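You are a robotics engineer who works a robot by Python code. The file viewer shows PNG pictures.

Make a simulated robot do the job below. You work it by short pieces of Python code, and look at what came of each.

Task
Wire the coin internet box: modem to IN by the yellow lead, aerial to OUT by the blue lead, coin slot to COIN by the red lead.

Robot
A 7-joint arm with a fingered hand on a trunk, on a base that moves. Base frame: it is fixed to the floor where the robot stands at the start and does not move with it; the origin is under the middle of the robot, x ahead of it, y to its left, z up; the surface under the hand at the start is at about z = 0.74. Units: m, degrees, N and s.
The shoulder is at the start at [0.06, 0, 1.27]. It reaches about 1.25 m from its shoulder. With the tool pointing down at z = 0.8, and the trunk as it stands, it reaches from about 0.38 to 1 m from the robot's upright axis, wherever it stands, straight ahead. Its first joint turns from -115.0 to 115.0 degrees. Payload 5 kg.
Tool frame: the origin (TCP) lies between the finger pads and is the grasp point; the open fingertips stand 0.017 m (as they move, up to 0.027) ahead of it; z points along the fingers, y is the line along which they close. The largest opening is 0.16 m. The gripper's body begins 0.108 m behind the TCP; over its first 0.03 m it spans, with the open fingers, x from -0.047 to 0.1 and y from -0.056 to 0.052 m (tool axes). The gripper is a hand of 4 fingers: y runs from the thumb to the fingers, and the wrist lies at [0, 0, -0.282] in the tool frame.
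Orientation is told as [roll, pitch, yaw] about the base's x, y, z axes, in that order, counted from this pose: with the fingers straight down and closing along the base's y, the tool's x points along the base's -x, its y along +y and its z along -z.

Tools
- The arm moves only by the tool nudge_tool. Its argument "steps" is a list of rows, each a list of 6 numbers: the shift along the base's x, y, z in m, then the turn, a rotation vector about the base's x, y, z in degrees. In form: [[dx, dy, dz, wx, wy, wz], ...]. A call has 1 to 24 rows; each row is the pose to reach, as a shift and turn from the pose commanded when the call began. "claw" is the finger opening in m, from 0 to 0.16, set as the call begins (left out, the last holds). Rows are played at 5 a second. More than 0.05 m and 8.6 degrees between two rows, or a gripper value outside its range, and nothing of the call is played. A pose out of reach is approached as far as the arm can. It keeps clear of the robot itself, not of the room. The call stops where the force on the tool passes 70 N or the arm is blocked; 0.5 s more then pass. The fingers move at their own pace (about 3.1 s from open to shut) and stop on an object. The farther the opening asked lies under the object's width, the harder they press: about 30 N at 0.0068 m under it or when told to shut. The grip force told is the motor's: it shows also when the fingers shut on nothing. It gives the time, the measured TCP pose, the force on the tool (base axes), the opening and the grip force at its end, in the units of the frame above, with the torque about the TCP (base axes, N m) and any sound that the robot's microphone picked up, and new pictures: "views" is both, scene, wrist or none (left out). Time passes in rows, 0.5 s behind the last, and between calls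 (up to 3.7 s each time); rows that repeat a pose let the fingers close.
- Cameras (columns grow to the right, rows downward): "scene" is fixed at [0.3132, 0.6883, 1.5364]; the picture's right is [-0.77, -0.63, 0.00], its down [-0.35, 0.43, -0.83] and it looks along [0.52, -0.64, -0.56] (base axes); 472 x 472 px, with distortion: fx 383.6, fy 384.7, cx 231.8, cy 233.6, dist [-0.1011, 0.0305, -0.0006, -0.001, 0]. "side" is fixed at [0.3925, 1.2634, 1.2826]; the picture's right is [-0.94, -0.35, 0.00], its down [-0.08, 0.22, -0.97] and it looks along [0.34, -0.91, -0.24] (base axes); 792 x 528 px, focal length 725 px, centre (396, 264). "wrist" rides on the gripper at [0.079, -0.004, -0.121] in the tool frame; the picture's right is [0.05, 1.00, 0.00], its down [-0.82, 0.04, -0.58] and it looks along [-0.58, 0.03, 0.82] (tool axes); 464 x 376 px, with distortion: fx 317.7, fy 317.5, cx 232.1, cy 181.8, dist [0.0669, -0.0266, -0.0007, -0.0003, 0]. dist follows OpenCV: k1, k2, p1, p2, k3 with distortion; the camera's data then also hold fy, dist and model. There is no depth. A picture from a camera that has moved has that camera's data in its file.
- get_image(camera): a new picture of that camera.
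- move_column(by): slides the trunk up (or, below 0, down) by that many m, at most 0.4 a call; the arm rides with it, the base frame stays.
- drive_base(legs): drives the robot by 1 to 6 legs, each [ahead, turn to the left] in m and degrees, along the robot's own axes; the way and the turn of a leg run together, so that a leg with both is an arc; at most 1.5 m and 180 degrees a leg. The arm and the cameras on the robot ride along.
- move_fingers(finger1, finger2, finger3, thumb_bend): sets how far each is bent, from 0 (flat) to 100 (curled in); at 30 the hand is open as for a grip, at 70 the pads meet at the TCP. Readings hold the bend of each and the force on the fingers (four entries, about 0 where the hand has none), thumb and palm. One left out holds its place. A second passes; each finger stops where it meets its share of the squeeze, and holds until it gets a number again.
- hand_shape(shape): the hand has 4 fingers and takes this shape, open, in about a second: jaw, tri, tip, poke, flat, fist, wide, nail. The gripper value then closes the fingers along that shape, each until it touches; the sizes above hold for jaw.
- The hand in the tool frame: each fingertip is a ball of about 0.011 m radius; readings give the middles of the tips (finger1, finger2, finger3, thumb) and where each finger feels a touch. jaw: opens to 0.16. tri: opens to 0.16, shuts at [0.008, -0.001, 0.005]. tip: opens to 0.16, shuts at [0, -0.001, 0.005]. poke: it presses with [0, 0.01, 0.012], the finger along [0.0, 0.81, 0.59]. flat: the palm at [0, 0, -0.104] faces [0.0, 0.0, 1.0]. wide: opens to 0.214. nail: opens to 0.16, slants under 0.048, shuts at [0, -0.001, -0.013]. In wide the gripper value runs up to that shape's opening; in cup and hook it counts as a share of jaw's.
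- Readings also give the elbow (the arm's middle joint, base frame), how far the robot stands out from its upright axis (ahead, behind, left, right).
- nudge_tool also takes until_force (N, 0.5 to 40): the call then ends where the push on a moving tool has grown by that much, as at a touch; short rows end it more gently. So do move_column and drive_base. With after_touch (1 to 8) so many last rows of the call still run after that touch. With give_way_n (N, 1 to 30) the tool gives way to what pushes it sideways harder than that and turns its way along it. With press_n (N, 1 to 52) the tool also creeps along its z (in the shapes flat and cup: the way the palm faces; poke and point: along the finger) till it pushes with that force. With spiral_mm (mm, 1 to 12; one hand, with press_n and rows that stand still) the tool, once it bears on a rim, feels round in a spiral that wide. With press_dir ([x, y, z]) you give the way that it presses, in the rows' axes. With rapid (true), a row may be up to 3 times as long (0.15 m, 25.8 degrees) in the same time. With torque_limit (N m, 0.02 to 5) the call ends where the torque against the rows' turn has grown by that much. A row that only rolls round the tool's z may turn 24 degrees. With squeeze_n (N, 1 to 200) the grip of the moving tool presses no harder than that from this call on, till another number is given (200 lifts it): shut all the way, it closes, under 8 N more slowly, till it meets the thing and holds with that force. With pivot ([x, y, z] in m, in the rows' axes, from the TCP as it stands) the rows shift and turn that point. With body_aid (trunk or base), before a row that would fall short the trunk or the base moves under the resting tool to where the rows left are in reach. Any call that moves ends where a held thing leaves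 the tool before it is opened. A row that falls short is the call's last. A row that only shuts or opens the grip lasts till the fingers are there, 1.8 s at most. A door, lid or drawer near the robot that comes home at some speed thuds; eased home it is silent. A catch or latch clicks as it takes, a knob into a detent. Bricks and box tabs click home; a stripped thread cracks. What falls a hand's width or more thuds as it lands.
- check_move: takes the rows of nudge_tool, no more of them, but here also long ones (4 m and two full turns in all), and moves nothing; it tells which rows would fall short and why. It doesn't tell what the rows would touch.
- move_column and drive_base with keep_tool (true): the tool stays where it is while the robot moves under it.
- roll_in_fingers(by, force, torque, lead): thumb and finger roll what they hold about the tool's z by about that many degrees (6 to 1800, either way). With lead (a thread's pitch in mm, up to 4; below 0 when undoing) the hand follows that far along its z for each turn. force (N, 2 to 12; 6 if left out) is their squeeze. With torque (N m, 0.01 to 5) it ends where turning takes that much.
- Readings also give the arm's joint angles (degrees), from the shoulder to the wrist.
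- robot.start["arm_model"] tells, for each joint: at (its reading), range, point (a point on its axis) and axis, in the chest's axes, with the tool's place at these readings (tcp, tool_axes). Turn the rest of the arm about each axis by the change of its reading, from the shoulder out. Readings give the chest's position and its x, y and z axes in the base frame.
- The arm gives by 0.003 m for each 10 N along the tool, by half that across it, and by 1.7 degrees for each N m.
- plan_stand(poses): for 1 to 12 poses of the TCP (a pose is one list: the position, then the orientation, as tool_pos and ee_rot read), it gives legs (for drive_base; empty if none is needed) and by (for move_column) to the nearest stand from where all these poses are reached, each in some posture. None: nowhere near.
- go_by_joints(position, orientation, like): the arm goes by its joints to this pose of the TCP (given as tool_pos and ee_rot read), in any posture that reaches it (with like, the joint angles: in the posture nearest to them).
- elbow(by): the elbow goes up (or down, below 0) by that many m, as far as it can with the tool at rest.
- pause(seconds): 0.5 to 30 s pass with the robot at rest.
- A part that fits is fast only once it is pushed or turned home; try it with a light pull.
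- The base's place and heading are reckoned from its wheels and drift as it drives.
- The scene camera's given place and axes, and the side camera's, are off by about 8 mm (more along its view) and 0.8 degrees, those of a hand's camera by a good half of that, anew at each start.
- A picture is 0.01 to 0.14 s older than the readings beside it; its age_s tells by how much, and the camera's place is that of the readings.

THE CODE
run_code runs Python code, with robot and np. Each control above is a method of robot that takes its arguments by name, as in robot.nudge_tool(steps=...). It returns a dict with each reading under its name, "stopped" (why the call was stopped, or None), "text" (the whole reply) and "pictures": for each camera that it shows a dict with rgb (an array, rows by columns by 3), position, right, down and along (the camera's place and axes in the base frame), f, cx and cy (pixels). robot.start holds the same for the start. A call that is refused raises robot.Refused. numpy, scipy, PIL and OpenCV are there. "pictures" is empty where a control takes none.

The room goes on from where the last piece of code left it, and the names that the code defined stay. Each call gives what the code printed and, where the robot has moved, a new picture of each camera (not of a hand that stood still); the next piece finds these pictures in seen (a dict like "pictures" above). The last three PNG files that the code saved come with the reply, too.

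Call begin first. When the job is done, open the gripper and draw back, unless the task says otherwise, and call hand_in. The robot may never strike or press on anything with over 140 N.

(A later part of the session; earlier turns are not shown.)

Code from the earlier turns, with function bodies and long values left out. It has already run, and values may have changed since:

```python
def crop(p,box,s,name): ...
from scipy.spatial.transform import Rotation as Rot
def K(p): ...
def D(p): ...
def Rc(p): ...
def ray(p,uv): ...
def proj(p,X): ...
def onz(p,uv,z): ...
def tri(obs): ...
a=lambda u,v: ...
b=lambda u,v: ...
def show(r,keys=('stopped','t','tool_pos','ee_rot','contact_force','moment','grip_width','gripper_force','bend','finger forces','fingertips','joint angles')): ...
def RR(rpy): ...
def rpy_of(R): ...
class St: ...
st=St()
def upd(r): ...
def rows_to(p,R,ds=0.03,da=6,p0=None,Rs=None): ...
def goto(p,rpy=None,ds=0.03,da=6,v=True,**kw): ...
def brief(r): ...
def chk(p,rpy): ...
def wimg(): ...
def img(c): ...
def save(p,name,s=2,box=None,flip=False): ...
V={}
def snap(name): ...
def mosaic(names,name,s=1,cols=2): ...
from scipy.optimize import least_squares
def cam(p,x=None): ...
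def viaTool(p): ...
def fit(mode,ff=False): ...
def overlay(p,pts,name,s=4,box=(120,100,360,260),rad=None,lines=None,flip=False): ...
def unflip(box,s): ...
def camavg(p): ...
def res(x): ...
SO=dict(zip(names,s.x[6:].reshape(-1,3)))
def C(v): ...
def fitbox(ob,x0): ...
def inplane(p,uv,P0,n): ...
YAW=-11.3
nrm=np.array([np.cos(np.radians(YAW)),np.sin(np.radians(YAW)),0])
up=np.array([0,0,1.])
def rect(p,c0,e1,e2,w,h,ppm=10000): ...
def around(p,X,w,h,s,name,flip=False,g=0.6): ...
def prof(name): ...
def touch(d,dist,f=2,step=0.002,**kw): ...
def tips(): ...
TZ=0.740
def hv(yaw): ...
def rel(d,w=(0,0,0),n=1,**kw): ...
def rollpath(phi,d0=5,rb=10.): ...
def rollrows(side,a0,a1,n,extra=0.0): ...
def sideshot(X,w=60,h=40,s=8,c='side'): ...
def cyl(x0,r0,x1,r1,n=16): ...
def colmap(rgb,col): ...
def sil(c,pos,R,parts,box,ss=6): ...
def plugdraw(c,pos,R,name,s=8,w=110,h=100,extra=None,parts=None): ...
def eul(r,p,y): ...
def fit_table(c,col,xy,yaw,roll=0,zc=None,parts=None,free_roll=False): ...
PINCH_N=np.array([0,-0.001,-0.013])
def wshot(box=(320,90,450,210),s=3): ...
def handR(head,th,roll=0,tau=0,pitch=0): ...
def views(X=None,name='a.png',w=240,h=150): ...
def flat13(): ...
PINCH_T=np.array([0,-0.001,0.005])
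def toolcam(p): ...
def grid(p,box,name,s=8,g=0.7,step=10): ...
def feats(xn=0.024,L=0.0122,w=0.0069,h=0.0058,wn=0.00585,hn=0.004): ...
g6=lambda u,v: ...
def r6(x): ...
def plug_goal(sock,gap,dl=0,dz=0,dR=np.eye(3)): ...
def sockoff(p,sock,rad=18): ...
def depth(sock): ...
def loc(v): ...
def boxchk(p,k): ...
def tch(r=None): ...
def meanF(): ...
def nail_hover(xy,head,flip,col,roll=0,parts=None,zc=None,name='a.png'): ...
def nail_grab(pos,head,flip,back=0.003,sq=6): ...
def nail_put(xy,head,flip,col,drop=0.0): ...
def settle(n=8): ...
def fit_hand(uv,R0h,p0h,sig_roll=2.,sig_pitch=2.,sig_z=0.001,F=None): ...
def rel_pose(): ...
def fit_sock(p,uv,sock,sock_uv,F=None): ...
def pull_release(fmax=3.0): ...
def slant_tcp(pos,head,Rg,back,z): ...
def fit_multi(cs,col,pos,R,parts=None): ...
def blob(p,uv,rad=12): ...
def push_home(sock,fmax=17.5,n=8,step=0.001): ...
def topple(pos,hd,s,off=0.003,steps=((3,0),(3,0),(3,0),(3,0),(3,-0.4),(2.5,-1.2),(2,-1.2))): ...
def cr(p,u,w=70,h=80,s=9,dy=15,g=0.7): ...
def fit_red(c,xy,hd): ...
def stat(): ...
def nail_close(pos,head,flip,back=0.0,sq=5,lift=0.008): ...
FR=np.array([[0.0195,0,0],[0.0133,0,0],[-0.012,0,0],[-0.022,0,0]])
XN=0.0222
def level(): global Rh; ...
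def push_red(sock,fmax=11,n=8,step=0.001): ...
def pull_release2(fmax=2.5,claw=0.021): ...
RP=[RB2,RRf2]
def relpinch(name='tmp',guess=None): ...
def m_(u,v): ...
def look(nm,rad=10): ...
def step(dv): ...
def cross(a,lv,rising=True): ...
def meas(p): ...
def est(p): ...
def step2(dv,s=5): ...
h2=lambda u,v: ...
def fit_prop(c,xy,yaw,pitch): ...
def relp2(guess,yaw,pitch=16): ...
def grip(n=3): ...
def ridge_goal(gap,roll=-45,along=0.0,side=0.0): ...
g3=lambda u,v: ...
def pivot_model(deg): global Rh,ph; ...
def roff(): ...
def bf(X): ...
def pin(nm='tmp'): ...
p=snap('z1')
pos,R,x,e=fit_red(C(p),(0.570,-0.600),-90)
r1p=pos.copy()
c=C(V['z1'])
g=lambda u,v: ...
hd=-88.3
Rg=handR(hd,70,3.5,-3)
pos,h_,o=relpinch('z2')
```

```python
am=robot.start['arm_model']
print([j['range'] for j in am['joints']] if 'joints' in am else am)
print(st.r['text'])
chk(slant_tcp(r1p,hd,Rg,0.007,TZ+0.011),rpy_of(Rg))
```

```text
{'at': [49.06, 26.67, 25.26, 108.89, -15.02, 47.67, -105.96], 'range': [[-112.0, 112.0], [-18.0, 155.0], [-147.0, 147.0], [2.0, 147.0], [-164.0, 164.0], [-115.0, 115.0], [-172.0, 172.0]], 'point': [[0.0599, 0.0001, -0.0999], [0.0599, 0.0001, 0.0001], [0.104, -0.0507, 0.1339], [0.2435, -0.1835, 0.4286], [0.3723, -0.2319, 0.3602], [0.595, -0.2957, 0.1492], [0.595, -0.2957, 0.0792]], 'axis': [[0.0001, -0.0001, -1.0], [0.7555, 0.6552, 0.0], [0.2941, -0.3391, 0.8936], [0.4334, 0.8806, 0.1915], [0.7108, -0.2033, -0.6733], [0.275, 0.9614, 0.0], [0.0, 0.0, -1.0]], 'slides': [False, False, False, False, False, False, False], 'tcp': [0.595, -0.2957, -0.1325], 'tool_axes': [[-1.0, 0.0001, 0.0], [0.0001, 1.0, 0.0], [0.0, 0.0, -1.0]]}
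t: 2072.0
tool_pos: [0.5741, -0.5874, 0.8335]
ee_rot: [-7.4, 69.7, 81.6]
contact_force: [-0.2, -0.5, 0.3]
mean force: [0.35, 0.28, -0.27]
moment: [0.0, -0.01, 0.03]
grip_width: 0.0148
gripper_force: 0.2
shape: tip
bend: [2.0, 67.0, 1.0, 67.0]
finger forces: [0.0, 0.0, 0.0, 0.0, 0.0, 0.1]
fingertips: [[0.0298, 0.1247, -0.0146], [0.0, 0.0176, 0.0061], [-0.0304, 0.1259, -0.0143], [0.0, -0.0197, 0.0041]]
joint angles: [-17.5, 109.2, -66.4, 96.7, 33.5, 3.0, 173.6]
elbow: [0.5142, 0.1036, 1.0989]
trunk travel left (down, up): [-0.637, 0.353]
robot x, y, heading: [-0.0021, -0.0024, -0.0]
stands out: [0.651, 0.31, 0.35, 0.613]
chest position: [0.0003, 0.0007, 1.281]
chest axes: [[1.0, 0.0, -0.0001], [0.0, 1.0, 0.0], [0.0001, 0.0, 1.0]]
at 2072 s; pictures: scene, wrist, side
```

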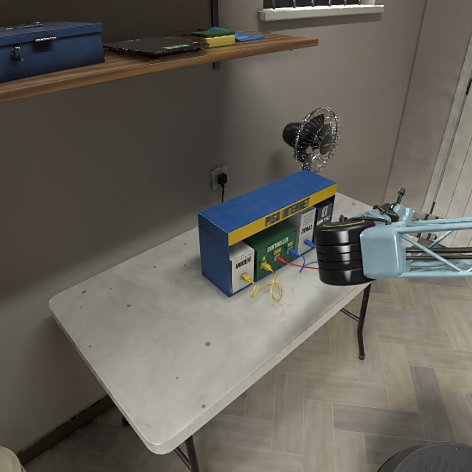

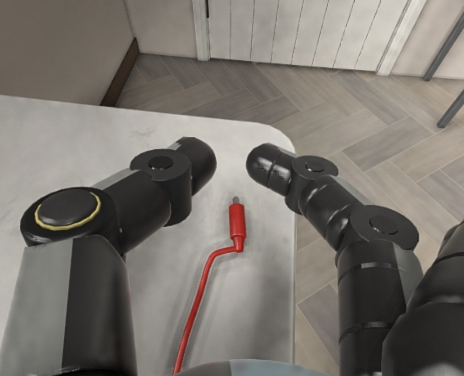

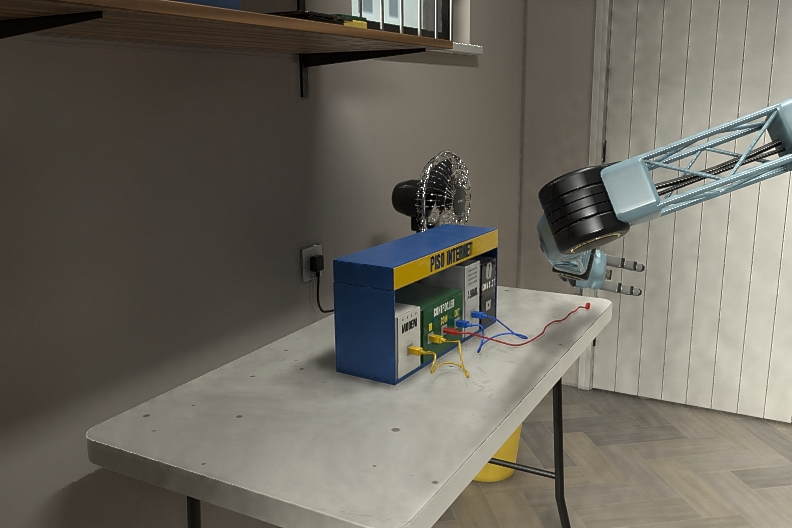

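```python
print(chk(slant_tcp(r1p,hd,Rg,0.007,TZ+0.011),rpy_of(Rg)))
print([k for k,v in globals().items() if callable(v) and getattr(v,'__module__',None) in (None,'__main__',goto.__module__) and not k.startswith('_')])
A_at=np.array(am['at']); A_pt=np.array(am['point']); A_ax=np.array(am['axis']); A_rg=np.array(am['range'])
def FK(q,ch=None):
    ch=np.array(st.r['chest position']) if ch is None else ch
    R=np.eye(3); t=np.zeros(3); pts=[]
    for i in range(7):
        Ri=Rot.from_rotvec(A_ax[i]/np.linalg.norm(A_ax[i])*np.radians(q[i]-A_at[i])).as_matrix()
        pts.append(R@A_pt[i]+t+ch)
        t=R@(A_pt[i]-Ri@A_pt[i])+t; R=R@Ri
    return R@np.array(am['tcp'])+t+ch,R@np.array(am['tool_axes']).T,np.array(pts)
p_,R_,pts=FK(st.r['joint angles']); print(p_,st.p,np.abs(R_-st.R).max(),pts[3],st.r['elbow'])
def IK(p,R,q0,fix=None,ch=None):
    def res(q):
        p_,R_,_=FK(q,ch); r=np.r_[(p_-p)*1000,Rot.from_matrix(R_@R.T).as_rotvec()*300,(q-q0)*0.002]
        if fix: r=np.r_[r,(q[fix[0]]-fix[1])]
        return r
    s=least_squares(res,np.clip(q0,A_rg[:,0]+.1,A_rg[:,1]-.1),bounds=(A_rg[:,0],A_rg[:,1])); return s.x,np.abs(s.fun[:6]).max()
pg=slant_tcp(r1p,hd,Rg,0.007,TZ+0.011)
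for q3 in (-90,-80,-70,-60,-50,-40,-30,-20):
    for q5,q6 in ((90,10),(-90,-10),(150,10),(0,10)):
        q,e=IK(pg,Rg,np.array([-17,109,q3,97,q5,q6,(207-q5+180)%360-180]),fix=(2,q3))
        if e<0.5: print(q.round(),FK(q)[2][3].round(3))
```

```text
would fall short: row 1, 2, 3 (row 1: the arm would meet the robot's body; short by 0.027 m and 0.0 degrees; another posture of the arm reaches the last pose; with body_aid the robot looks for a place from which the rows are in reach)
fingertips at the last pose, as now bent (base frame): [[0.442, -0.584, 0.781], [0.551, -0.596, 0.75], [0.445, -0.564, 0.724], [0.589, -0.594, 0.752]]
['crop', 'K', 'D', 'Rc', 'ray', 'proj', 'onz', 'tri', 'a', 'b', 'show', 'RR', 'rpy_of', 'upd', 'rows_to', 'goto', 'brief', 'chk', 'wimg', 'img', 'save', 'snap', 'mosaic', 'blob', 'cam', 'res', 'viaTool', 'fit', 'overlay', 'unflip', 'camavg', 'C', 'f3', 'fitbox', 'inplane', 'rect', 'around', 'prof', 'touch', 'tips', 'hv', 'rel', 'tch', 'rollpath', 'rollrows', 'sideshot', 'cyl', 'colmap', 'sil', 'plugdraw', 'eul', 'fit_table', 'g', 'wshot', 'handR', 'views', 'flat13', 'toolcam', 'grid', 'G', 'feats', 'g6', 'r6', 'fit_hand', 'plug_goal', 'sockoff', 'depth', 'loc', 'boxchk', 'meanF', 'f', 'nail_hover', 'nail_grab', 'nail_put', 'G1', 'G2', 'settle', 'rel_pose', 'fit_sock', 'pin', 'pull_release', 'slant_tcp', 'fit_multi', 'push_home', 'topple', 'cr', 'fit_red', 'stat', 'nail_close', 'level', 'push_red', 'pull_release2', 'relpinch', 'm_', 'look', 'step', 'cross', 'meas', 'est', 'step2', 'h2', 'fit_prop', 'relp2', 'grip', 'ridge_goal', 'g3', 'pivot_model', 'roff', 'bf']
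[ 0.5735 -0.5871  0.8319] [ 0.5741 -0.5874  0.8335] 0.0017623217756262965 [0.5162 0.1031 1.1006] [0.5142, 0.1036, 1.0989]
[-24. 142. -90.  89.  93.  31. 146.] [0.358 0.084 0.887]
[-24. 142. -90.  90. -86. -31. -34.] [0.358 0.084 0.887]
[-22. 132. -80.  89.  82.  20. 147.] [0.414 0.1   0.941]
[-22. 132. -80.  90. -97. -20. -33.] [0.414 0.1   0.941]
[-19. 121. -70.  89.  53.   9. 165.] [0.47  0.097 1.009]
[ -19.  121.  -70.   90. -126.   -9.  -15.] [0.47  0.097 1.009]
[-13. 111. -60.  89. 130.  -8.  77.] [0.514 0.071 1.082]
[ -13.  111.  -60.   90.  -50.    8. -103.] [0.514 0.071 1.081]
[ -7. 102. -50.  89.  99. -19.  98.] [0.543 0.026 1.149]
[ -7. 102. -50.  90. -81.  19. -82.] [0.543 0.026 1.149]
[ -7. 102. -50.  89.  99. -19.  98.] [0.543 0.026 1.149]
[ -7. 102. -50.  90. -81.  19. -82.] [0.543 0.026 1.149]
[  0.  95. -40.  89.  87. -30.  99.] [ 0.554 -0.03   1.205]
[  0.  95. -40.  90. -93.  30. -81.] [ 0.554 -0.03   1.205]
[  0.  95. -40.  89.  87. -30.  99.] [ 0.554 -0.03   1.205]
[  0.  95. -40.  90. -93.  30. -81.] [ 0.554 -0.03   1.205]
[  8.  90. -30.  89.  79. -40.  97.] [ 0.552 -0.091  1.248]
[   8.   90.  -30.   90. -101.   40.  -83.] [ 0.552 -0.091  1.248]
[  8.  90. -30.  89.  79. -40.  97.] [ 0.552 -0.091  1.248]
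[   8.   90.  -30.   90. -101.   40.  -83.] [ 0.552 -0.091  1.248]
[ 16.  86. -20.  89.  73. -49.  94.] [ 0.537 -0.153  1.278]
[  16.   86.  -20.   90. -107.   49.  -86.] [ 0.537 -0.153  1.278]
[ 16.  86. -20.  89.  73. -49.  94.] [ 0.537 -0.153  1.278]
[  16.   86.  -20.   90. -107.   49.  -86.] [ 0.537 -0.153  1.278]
at 2072 s; pictures: scene, wrist, side
```

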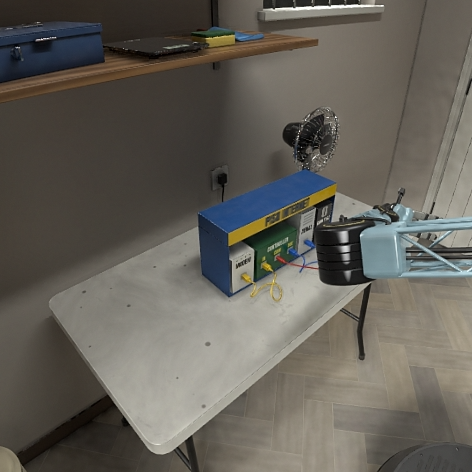

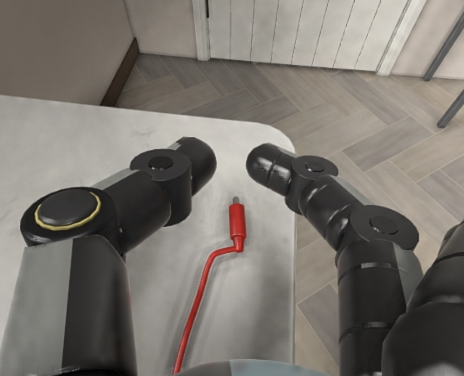

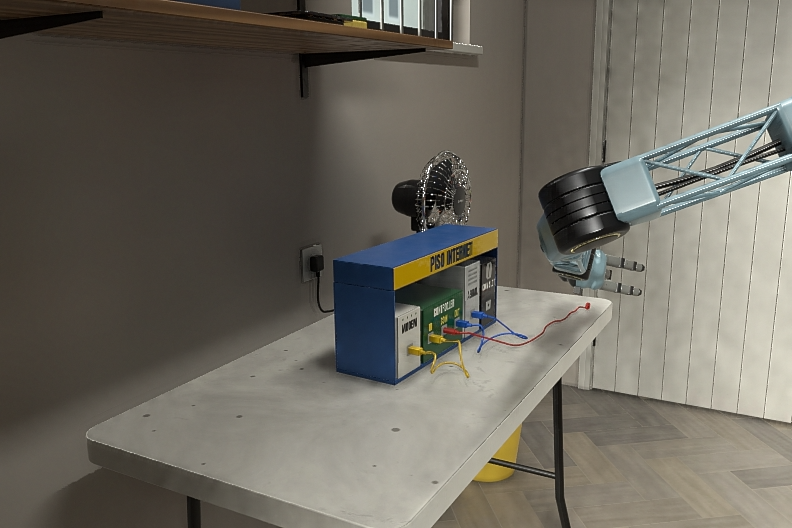

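```python
path=[('hover',np.array([0.58,-0.585,0.88]),Rg),('grasp',pg,Rg),('ridge',np.array([0.525,-0.57,0.752]),handR(-98.3,68,45,-3)),('c1',np.array([0.59,-0.545,0.86]),handR(-88,70,3,-3)),('c2',np.array([0.63,-0.47,0.90]),handR(-60,70,2,-3)),('c3',np.array([0.675,-0.39,0.89]),handR(-35,70,1,-3)),('ins',SO['slot']-nrm*0.03,handR(YAW,70,0,-3))]
for q0 in ([0,95,-40,89,87,-30,99],[0,95,-40,90,-93,30,-81]):
    q=np.array(q0,float); print('branch'); pp,Rp=None,None
    for nm,p_,R_ in path:
        if pp is not None:
            w=Rot.from_matrix(R_@Rp.T).as_rotvec()
            for s in np.linspace(0,1,8)[1:]: q,e=IK(pp+(p_-pp)*s,Rot.from_rotvec(w*s).as_matrix()@Rp,q)
        else: q,e=IK(p_,R_,q)
        pp,Rp=p_,R_; print(nm,q.round(),round(e,1),FK(q)[2][3].round(2))
for k,p in V.items():
    if 'r' in p and 'joint angles' in p['r'] and np.linalg.norm(p['tp']-SO['slot'])<0.07: last=(k,p['r']['joint angles'],p['r']['chest position'])
print(last)
```

```text
branch
hover [ -3.  83. -44. 100.  82. -26.  99.] 0.0 [0.56 0.   1.31]
grasp [  0.  95. -40.  89.  87. -30.  99.] 0.0 [ 0.55 -0.03  1.21]
ridge [  2.  94. -35.  98.  68. -41. 160.] 0.0 [ 0.56 -0.04  1.21]
c1 [ -5.  83. -41. 100.  87. -29.  95.] 0.0 [0.56 0.02 1.31]
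c2 [ -6.  75. -37. 116.  37. -49. 125.] 0.0 [0.55 0.03 1.37]
c3 [ -7.  77. -37. 121.  15. -68. 131.] 0.0 [0.55 0.03 1.36]
ins [ -4.  90. -39. 107.   1. -80. 131.] 0.0 [0.56 0.01 1.25]
branch
hover [ -3.  83. -44. 100. -98.  26. -81.] 0.0 [0.56 0.   1.31]
grasp [  0.  95. -40.  90. -93.  30. -81.] 0.0 [ 0.55 -0.03  1.21]
ridge [   2.   94.  -35.   98. -113.   41.  -20.] 0.0 [ 0.56 -0.04  1.21]
c1 [ -5.  83. -41. 100. -93.  29. -85.] 0.0 [0.56 0.02 1.31]
c2 [  -6.   75.  -37.  116. -143.   49.  -55.] 0.0 [0.55 0.03 1.37]
c3 [ -16.   85.  -46.  121. -164.   65.  -36.] 0.0 [0.55 0.11 1.3 ]
ins [ -28.  119.  -64.  107. -161.   73.   -9.] 0.0 [0.46 0.16 1.02]
('k0', [-6.9, 93.4, -38.8, 105.8, 6.4, -75.9, 134.2], [0.0007, 0.0009, 1.3234])
at 2072 s; pictures: none, as the robot has not moved
```

```python
goto([0.58,-0.585,0.92],Rg,v=False); stat()
r=upd(robot.go_by_joints(position=[0.58,-0.585,0.92],orientation=list(rpy_of(Rg)),like=[-3,80,-44,102,82,-26,99])); stat(); print(np.round(st.r['joint angles']))
goto(slant_tcp(r1p,hd,Rg,0.007,TZ+0.06),Rg,ds=0.02,v=False); stat(); print(np.round(st.r['joint angles']))
pos,h_,o=relpinch('z2')
```

```text
2073.1 None [ 0.582 -0.586  0.919] 0.0148 [0.0, 0.1, 0.0, 0.0, 0.0, 0.0] ]
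2076.0 None [ 0.58  -0.584  0.919] 0.0148 [0.0, 0.1, 0.1, 0.1, 0.1, 0.0] ]
[ -4.  79. -45. 103.  81. -26.  98.]
2077.5 None [ 0.568 -0.593  0.801] 0.0148 [0.0, 0.0, 0.0, 0.0, 0.0, 0.1] ]
[ -0.  91. -40.  93.  84. -30. 100.]
plug [ 0.5684 -0.6038  0.746 ] -88.5 pinch ahead,left,z [-6.3  0.7 60.2] 250
at 2078 s; pictures: scene, wrist, side
```

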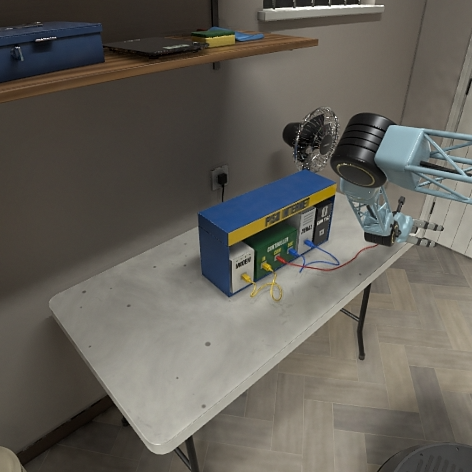

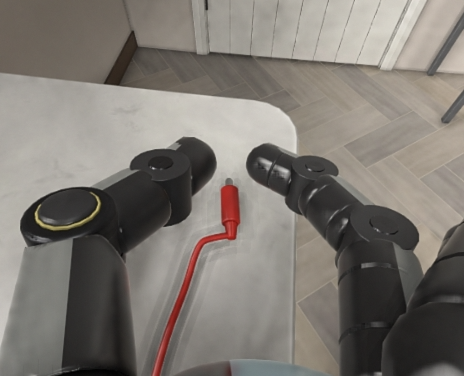

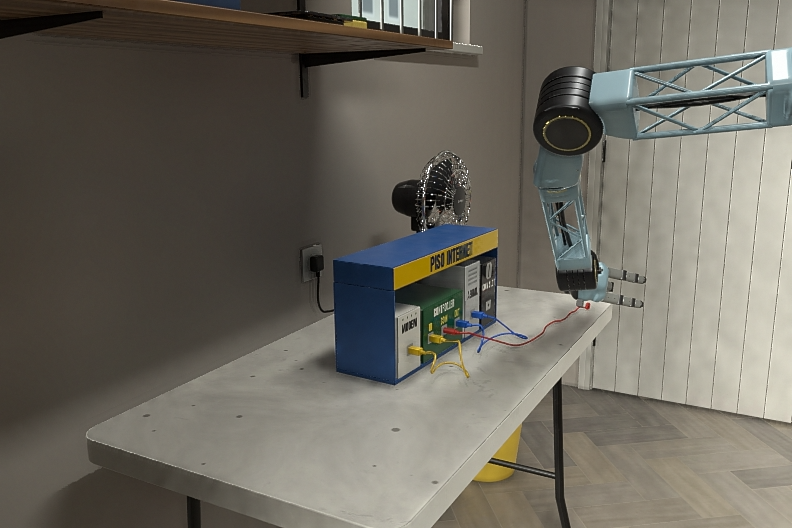

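```python
r1p=pos.copy(); head=h_
Rg=handR(head,70,3.5,-3)
goto(slant_tcp(r1p,head,Rg,0.007,TZ+0.04),Rg,ds=0.01,v=False); stat()
pos,h_,o=relpinch('z3'); r1p=pos.copy()
goto(slant_tcp(r1p,head,Rg,0.007,TZ+0.027),Rg,ds=0.007,v=False,until_force=2); stat()
pos,h_,o=relpinch('z4'); 
plugdraw(C(V['z4']),pos,eul(0,0,h_),'a.png',parts=[(q,(0,255,0)) for q in RP])
```

```text
2079.0 None [ 0.568 -0.59   0.782] 0.0148 [0.1, 0.0, 0.0, 0.0, 0.1, 0.0] ]
plug [ 0.5698 -0.6028  0.746 ] -88.6 pinch ahead,left,z [-8.1 -0.1 40.5] 295
2080.6 None [ 0.568 -0.592  0.768] 0.0148 [0.0, 0.0, 0.1, 0.0, 0.0, 0.0] ]
plug [ 0.5697 -0.6044  0.746 ] -88.6 pinch ahead,left,z [-7.9 -0.1 26.5] 326
at 2081 s; pictures: scene, wrist, side, a.png
```

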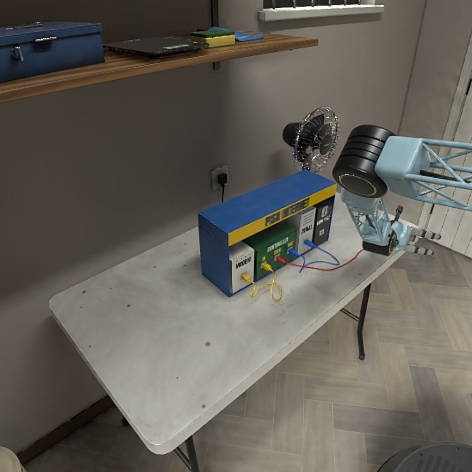

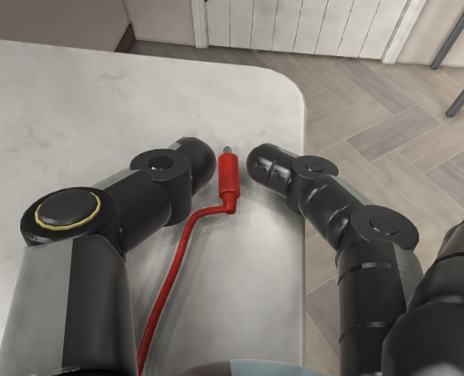

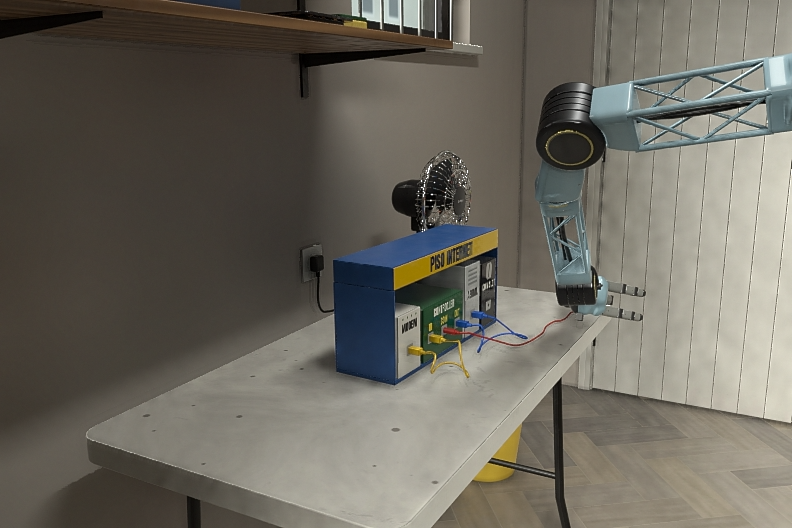

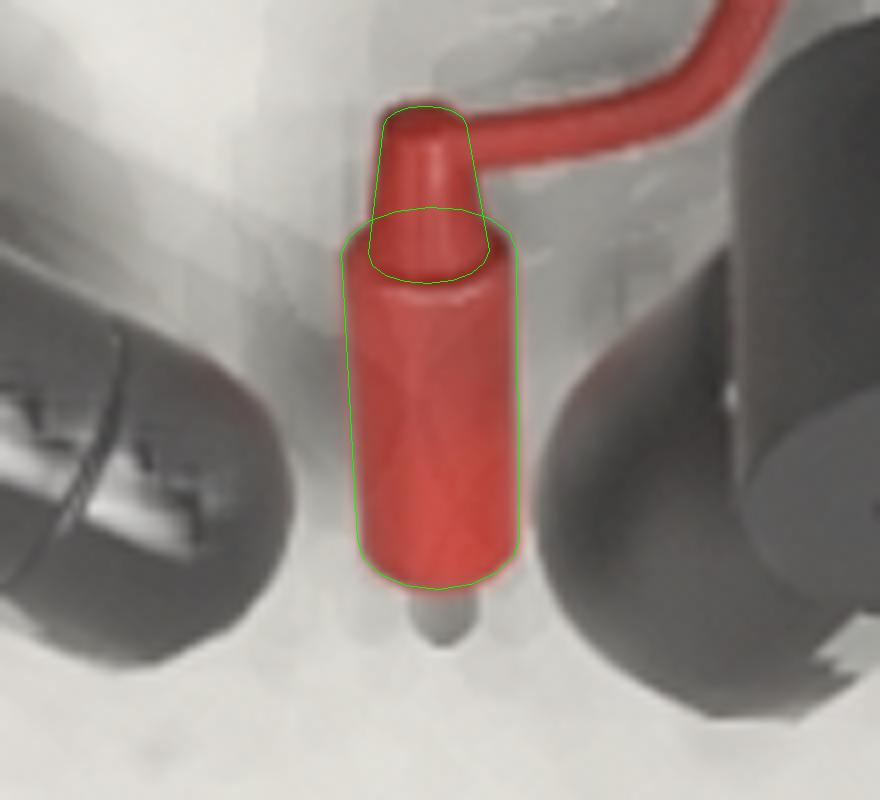

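```python
r1p=pos.copy(); head=h_
rel(hv(head)*0.0012-up*0.006,n=2,until_force=2); stat()
pos,h_,o=relpinch('z5'); ims=[cr(V['z5'],(229,170),110,110,5,10)] 
r=touch([0,0,-1],0.014,3,0.001); stat(); print(tch())
pos,h_,o=relpinch('z6'); ims.append(cr(V['z6'],(229,170),110,110,5,10)); mosaic(ims,'a.png',1,2)
```

```text
2081.9 None [ 0.567 -0.592  0.764] 0.0148 [0.0, 0.0, 0.0, 0.0, 0.1, 0.0] ]
plug [ 0.5704 -0.6037  0.746 ] -88.5 pinch ahead,left,z [-6.7 -2.2 22.2] 325
2085.5 stopped in row 13: the force on the tool changed by as much as was asked; the commanded pose now lies on the row's line, as far along as the tool got [ 0.568 -0.592  0.754] 0.0148 [0.1, 1.1, 0.0, 0.0, 0.4, 0.1] touch: [-, [-0.0086, 0.0167, 0.0146], -, -]
['touch: [-, [-0.0086, 0.0167, 0.0146], -, -]', 'stopped in row 13: the force on the tool changed by as much as was asked; the commanded po']
plug [ 0.5692 -0.6036  0.746 ] -89.6 pinch ahead,left,z [-6.1 -1.2 12.2] 273
at 2086 s; pictures: scene, wrist, side, a.png
```

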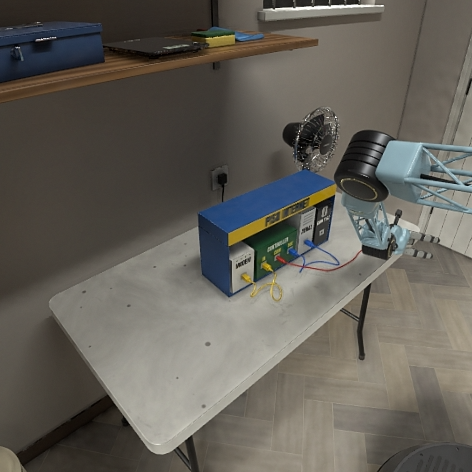

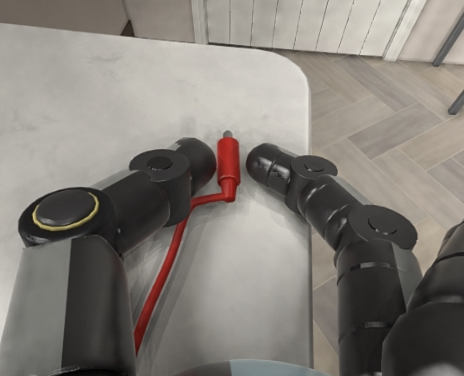

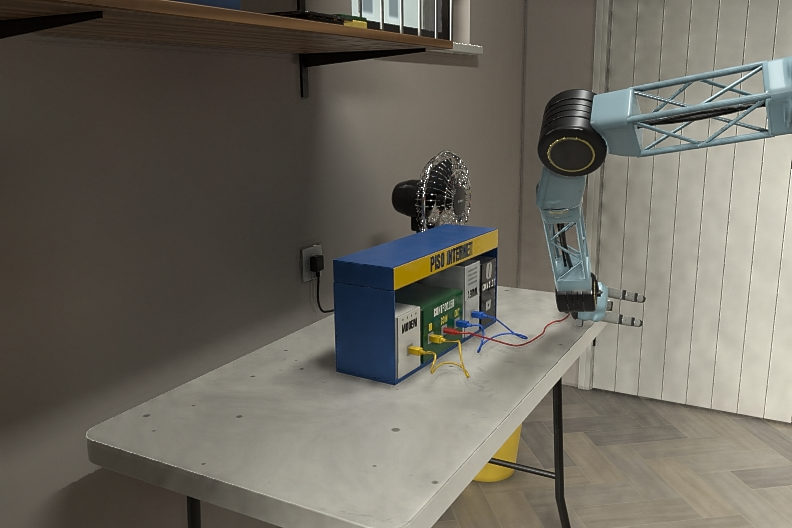

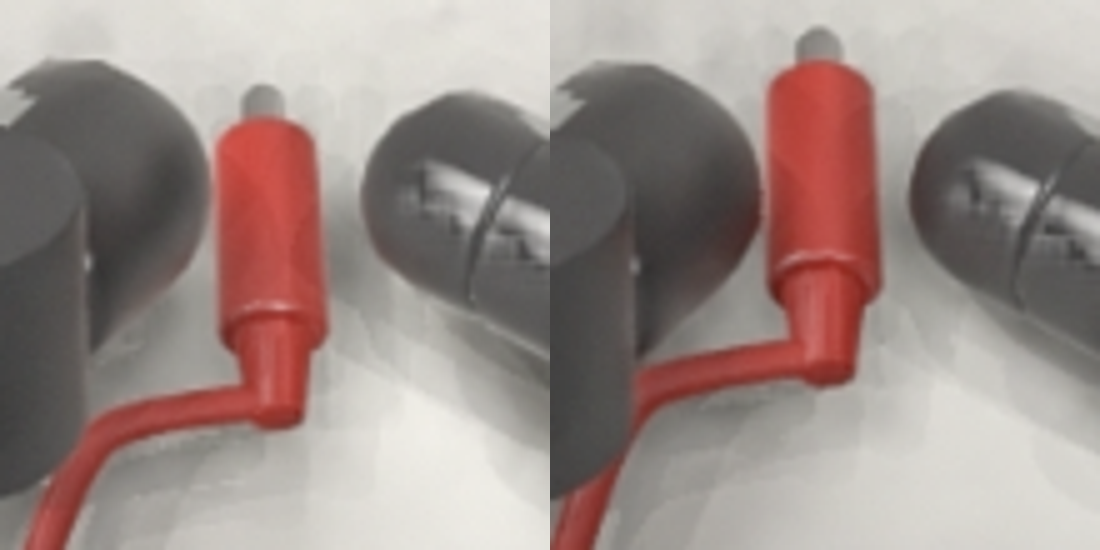

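```python
r=upd(robot.nudge_tool(steps=[[0]*6]*7,claw=0,squeeze_n=12,press_n=6,press_dir=[0,0,-1])); stat()
ims=[wshot((174,115,284,225),5)]
rel(up*0.012,n=4); stat(); FT,T=grip(2)
p=snap('z7'); ims.append(wshot((174,115,284,225),5)); mosaic(ims,'a.png',1,2)
G=grid(p,(195,115,265,215),'b.png',10)
```

```text
2088.3 None [ 0.568 -0.593  0.753] 0.0028 [0.1, 13.7, 0.1, 0.0, 11.9, 0.0] touch: [-, [-0.0029, 0.0074, 0.0088], -, [-0.0031, -0.0053, 0.0072]]
2089.5 None [ 0.568 -0.592  0.762] 0.0021 [0.0, 6.6, 0.0, 0.0, 6.2, 0.0] touch: [-, [-0.0024, 0.0064, 0.0067], -, [-0.0027, -0.0053, 0.0072]]
sep 29.6 tips [[0.1, 14.3, 7.1], [-0.5, -15.2, 5.0]] touch [[-3.0, 6.4, 6.8], [-2.9, -5.1, 6.8]] F [6.5 6.2] [25.0, 68.0, 25.0, 69.0] ext [0.2 0.  0. ]
at 2092 s; pictures: scene, wrist, side, a.png, b.png
```

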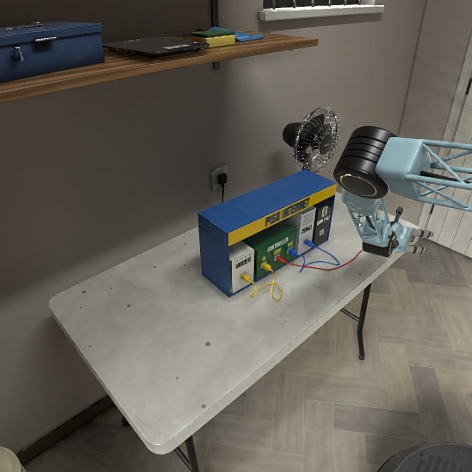

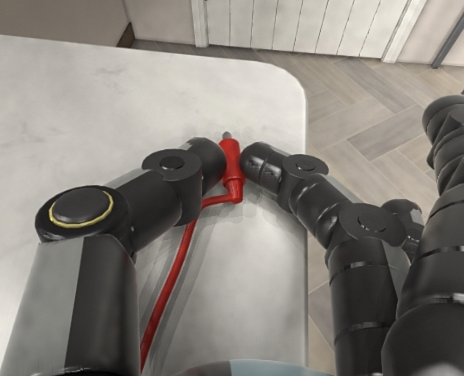

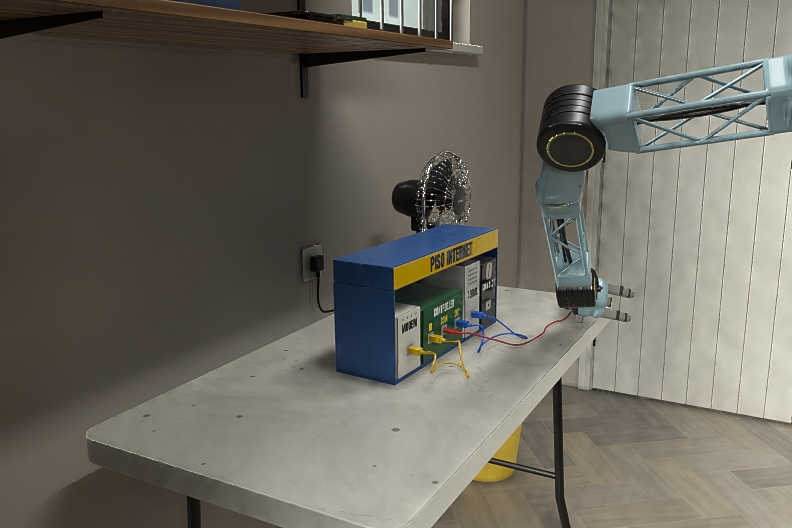

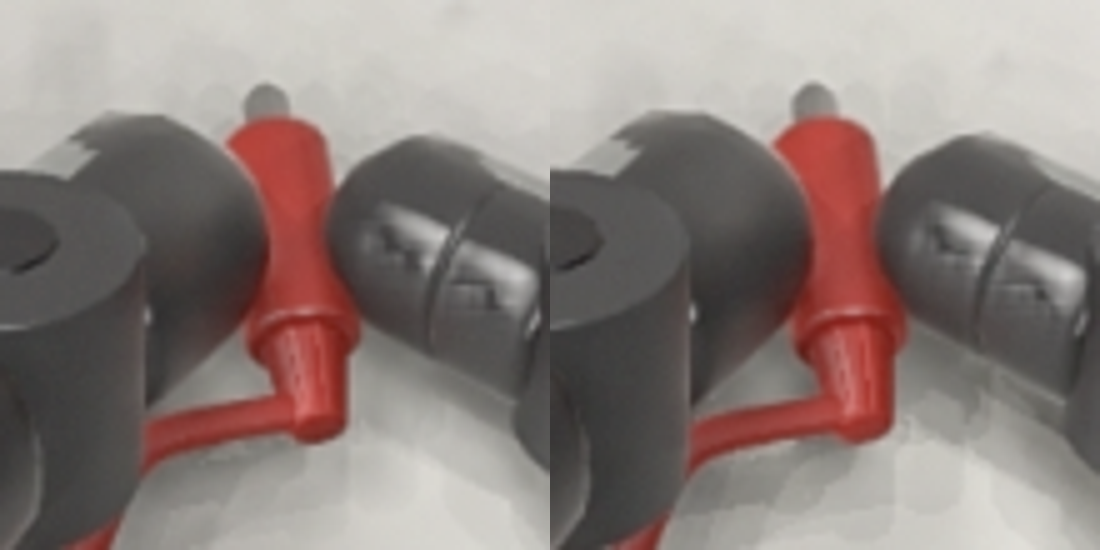

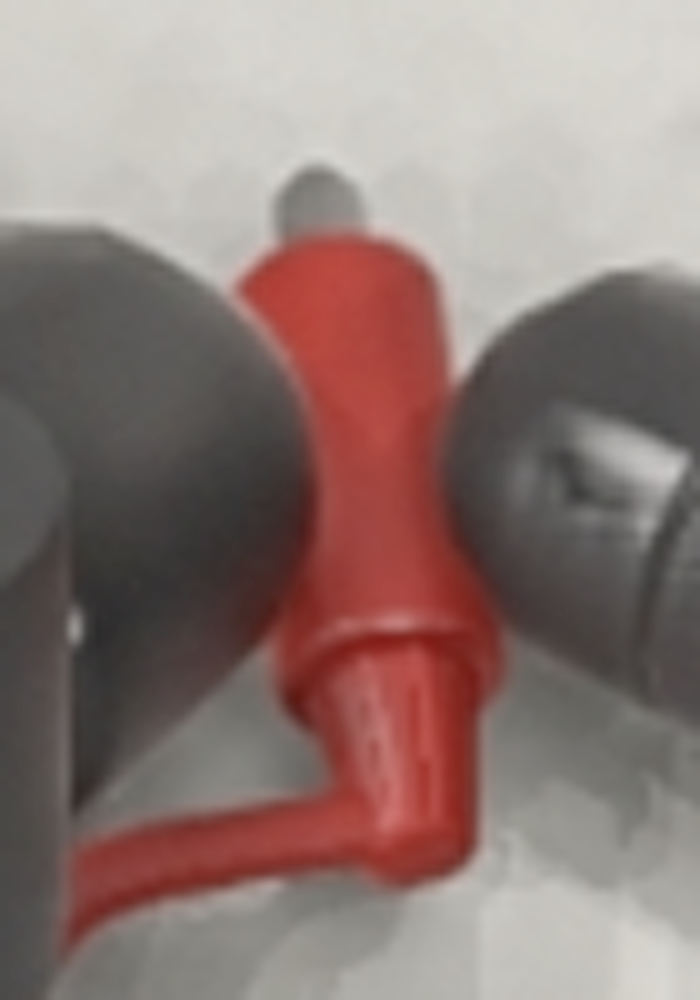

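```python
import linecache
R0h=st.R.T@eul(0,0,head+5); p0h=st.R.T@(np.array([r1p[0],r1p[1],TZ+0.006+0.009])-st.p)
print(p0h)
uv=[G(319,208),G(335,303),G(391,680),G(415,850)]
ph,Rh=fit_hand(uv,R0h,p0h,sig_roll=0.1,sig_pitch=1.5,sig_z=0.0006,F=FR); level(); print(ph,Rh[:,0],'theta_rel',np.degrees(np.arctan2(Rh[2,0],Rh[0,0])),'yaw_rel',np.degrees(np.arcsin(Rh[1,0])))
Pm=(FT[1]+FT[3])/2; print('pinch in plug frame',Rh.T@(Pm-ph)*1000)
print('plug world',st.p+st.R@ph,Rot.from_matrix(st.R@Rh).as_euler('xyz',degrees=True))
ks=sorted([k for k in linecache.cache if k.startswith('code')],key=lambda s:int(s[4:]))
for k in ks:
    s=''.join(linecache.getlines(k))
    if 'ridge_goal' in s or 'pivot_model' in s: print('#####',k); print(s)
```

```text
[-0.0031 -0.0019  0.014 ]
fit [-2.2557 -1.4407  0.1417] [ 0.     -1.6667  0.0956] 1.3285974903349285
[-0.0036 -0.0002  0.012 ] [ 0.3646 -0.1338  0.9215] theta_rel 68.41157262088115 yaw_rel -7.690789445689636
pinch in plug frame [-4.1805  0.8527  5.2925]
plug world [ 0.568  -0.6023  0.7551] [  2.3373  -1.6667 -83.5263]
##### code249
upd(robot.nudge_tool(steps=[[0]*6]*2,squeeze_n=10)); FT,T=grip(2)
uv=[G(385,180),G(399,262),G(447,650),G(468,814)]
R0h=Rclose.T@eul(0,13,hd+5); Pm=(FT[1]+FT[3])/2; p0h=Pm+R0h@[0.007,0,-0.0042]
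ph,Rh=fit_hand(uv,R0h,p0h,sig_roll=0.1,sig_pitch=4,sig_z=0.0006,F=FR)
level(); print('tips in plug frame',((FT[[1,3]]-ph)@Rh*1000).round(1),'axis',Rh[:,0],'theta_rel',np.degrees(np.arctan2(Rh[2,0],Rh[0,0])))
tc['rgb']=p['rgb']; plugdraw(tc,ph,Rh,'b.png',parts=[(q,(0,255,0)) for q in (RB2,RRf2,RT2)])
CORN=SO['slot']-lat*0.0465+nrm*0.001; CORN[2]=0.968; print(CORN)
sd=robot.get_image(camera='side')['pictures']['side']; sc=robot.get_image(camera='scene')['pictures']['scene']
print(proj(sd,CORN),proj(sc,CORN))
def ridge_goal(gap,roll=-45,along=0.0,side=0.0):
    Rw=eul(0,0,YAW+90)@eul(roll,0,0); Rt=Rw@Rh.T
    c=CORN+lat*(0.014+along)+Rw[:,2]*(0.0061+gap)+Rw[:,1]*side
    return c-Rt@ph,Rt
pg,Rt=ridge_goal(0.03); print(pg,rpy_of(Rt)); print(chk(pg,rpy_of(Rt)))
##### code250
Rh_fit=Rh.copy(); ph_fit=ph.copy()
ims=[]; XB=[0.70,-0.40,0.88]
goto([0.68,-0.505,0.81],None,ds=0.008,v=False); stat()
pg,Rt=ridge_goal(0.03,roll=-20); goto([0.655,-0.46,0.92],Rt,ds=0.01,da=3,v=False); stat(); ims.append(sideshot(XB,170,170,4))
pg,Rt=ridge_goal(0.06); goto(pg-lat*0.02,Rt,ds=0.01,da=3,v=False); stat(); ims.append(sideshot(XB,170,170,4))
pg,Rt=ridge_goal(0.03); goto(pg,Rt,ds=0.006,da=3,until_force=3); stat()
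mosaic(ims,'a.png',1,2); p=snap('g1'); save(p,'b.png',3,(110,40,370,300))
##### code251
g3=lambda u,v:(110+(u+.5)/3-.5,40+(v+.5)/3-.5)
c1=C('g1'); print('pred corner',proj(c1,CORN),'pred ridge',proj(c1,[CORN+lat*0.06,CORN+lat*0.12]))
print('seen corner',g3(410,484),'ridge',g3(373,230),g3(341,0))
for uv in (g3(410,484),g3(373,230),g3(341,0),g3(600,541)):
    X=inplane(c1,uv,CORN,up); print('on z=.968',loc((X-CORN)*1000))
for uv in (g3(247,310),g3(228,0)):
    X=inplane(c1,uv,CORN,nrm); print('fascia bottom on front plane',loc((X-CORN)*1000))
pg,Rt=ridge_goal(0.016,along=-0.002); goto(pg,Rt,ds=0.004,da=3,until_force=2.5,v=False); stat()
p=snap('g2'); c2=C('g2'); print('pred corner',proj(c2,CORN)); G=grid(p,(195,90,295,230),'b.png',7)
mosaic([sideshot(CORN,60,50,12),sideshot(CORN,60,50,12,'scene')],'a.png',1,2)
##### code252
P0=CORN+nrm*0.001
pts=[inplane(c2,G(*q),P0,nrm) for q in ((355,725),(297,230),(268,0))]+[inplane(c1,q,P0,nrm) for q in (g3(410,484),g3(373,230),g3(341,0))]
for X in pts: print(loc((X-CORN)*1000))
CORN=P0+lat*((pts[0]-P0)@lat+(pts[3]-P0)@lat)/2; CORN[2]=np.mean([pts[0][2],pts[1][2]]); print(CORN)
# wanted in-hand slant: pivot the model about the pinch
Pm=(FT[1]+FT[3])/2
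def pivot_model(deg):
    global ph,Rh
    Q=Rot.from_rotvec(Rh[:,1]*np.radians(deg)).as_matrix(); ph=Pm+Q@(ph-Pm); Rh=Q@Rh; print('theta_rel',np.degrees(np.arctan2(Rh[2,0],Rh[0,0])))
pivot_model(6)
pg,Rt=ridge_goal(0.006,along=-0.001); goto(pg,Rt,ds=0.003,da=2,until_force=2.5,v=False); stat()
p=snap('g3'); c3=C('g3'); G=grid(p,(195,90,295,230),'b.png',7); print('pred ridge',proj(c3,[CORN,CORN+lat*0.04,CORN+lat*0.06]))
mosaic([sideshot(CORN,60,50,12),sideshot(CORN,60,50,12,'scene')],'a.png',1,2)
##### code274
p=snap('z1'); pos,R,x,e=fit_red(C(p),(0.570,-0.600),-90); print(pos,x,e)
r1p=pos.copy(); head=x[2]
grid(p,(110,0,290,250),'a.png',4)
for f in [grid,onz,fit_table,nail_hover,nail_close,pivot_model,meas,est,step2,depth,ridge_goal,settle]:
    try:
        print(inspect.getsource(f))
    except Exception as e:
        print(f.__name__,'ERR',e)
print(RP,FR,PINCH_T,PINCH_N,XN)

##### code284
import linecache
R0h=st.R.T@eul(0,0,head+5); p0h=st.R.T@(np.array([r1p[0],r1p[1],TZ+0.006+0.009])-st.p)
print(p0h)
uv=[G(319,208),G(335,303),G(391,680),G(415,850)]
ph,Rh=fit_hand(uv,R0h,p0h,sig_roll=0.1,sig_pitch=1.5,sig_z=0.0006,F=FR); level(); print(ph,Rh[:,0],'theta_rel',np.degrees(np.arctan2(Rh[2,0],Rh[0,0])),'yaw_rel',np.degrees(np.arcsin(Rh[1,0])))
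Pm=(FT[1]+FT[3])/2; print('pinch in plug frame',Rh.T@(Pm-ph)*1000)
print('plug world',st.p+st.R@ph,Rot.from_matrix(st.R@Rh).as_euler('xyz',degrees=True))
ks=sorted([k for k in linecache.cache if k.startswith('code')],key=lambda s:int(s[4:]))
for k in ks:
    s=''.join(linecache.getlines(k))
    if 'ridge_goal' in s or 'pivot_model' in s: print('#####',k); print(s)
at 2092 s; pictures: none, as the robot has not moved
```

```python
ims=[]
for i in range(3):
    rel(hv(-92)*0.009,n=3,until_force=1.5); f=meanF(); stat(); print(f); ims.append(wshot((110,110,330,376),2))
mosaic(ims,'a.png',1,3)
```

```text
2097.2 None [ 0.567 -0.604  0.764] 0.0021 [0.0, 6.0, 0.0, 0.1, 6.2, 0.0] touch: [-, [-0.0027, 0.0055, 0.0061], -, [-0.0022, -0.005, 0.0073]]
[ 0.03  0.03 -0.07]
2098.8 None [ 0.567 -0.612  0.764] 0.0021 [0.0, 5.9, 0.0, 0.0, 6.2, 0.1] touch: [-, [-0.0032, 0.006, 0.0068], -, [-0.0033, -0.0047, 0.0073]]
[ 0.33  0.37 -0.06]
2100.4 None [ 0.566 -0.62   0.762] 0.0021 [0.0, 5.9, 0.0, 0.1, 6.1, 0.0] touch: [-, [-0.0029, 0.0062, 0.0072], -, [-0.003, -0.0049, 0.0066]]
[-0.29  0.55  0.09]
at 2100 s; pictures: scene, wrist, side, a.png
```

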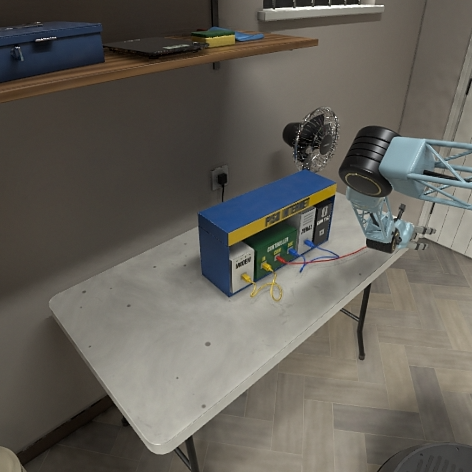

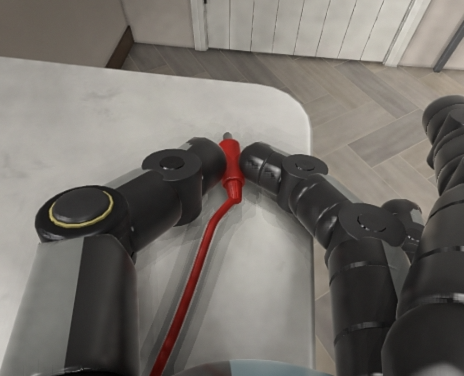

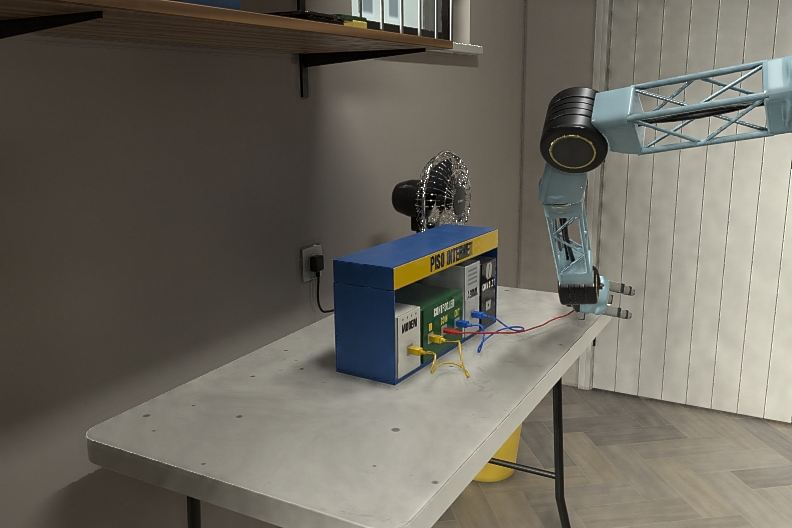

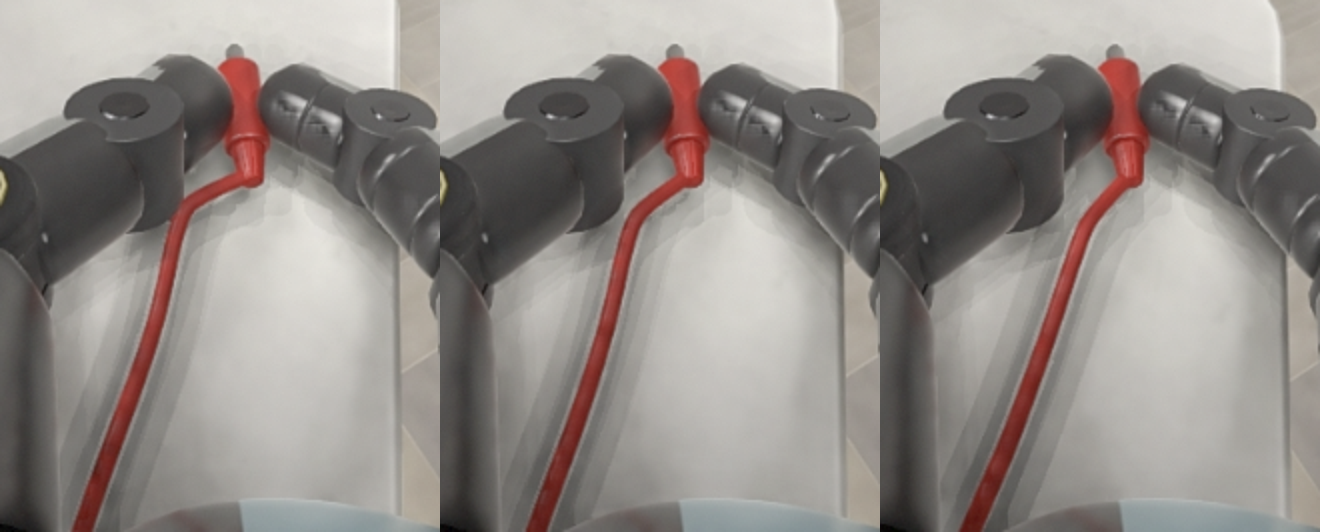

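```python
goto([0.568,-0.592,0.764],Rg,ds=0.004,v=False); stat()
r=touch([0,0,-1],0.014,2,0.001); stat()
upd(robot.nudge_tool(steps=[[0]*6]*6,claw=0.014)); stat()
head=-85; r1p=np.array([0.568,-0.602,0.746])
pos,h_,o=relpinch('z8'); ims=[cr(V['z8'],(229,170),110,110,5,10)]
rel(up*0.002); rel(-hv(h_)*0.004,n=3); stat()
pos,h_,o=relpinch('z9'); ims.append(cr(V['z9'],(229,170),110,110,5,10)); mosaic(ims,'a.png',1,2)
```

```text
2102.3 None [ 0.569 -0.593  0.763] 0.0021 [0.1, 6.0, 0.0, 0.0, 6.0, 0.0] touch: [-, [-0.0032, 0.006, 0.0065], -, [-0.0031, -0.0051, 0.0072]]
2105.7 stopped in row 14: the force on the tool changed by as much as was asked; the commanded pose now lies on the row's line, as far along as the tool got [ 0.569 -0.592  0.754] 0.0021 [0.0, 7.4, 0.0, 0.0, 7.2, 0.0] touch: [-, [-0.0029, 0.0062, 0.0069], -, [-0.0028, -0.0048, 0.0073]]
2108.2 None [ 0.569 -0.592  0.754] 0.0111 [0.0, 0.4, 0.1, 0.0, 0.6, 0.1] touch: [-, [-0.0026, 0.0052, 0.0065], -, [-0.0027, -0.0056, 0.0057]]
plug [ 0.5693 -0.6018  0.746 ] -87.5 pinch ahead,left,z [-4.8  0.9 12. ] 345
2110.4 None [ 0.569 -0.589  0.756] 0.0145 [0.1, 0.0, 0.1, 0.1, 0.1, 0.0] ]
plug [ 0.5695 -0.6022  0.746 ] -88.0 pinch ahead,left,z [-8.8  0.8 13.8] 305
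at 2111 s; pictures: scene, wrist, side, a.png
```

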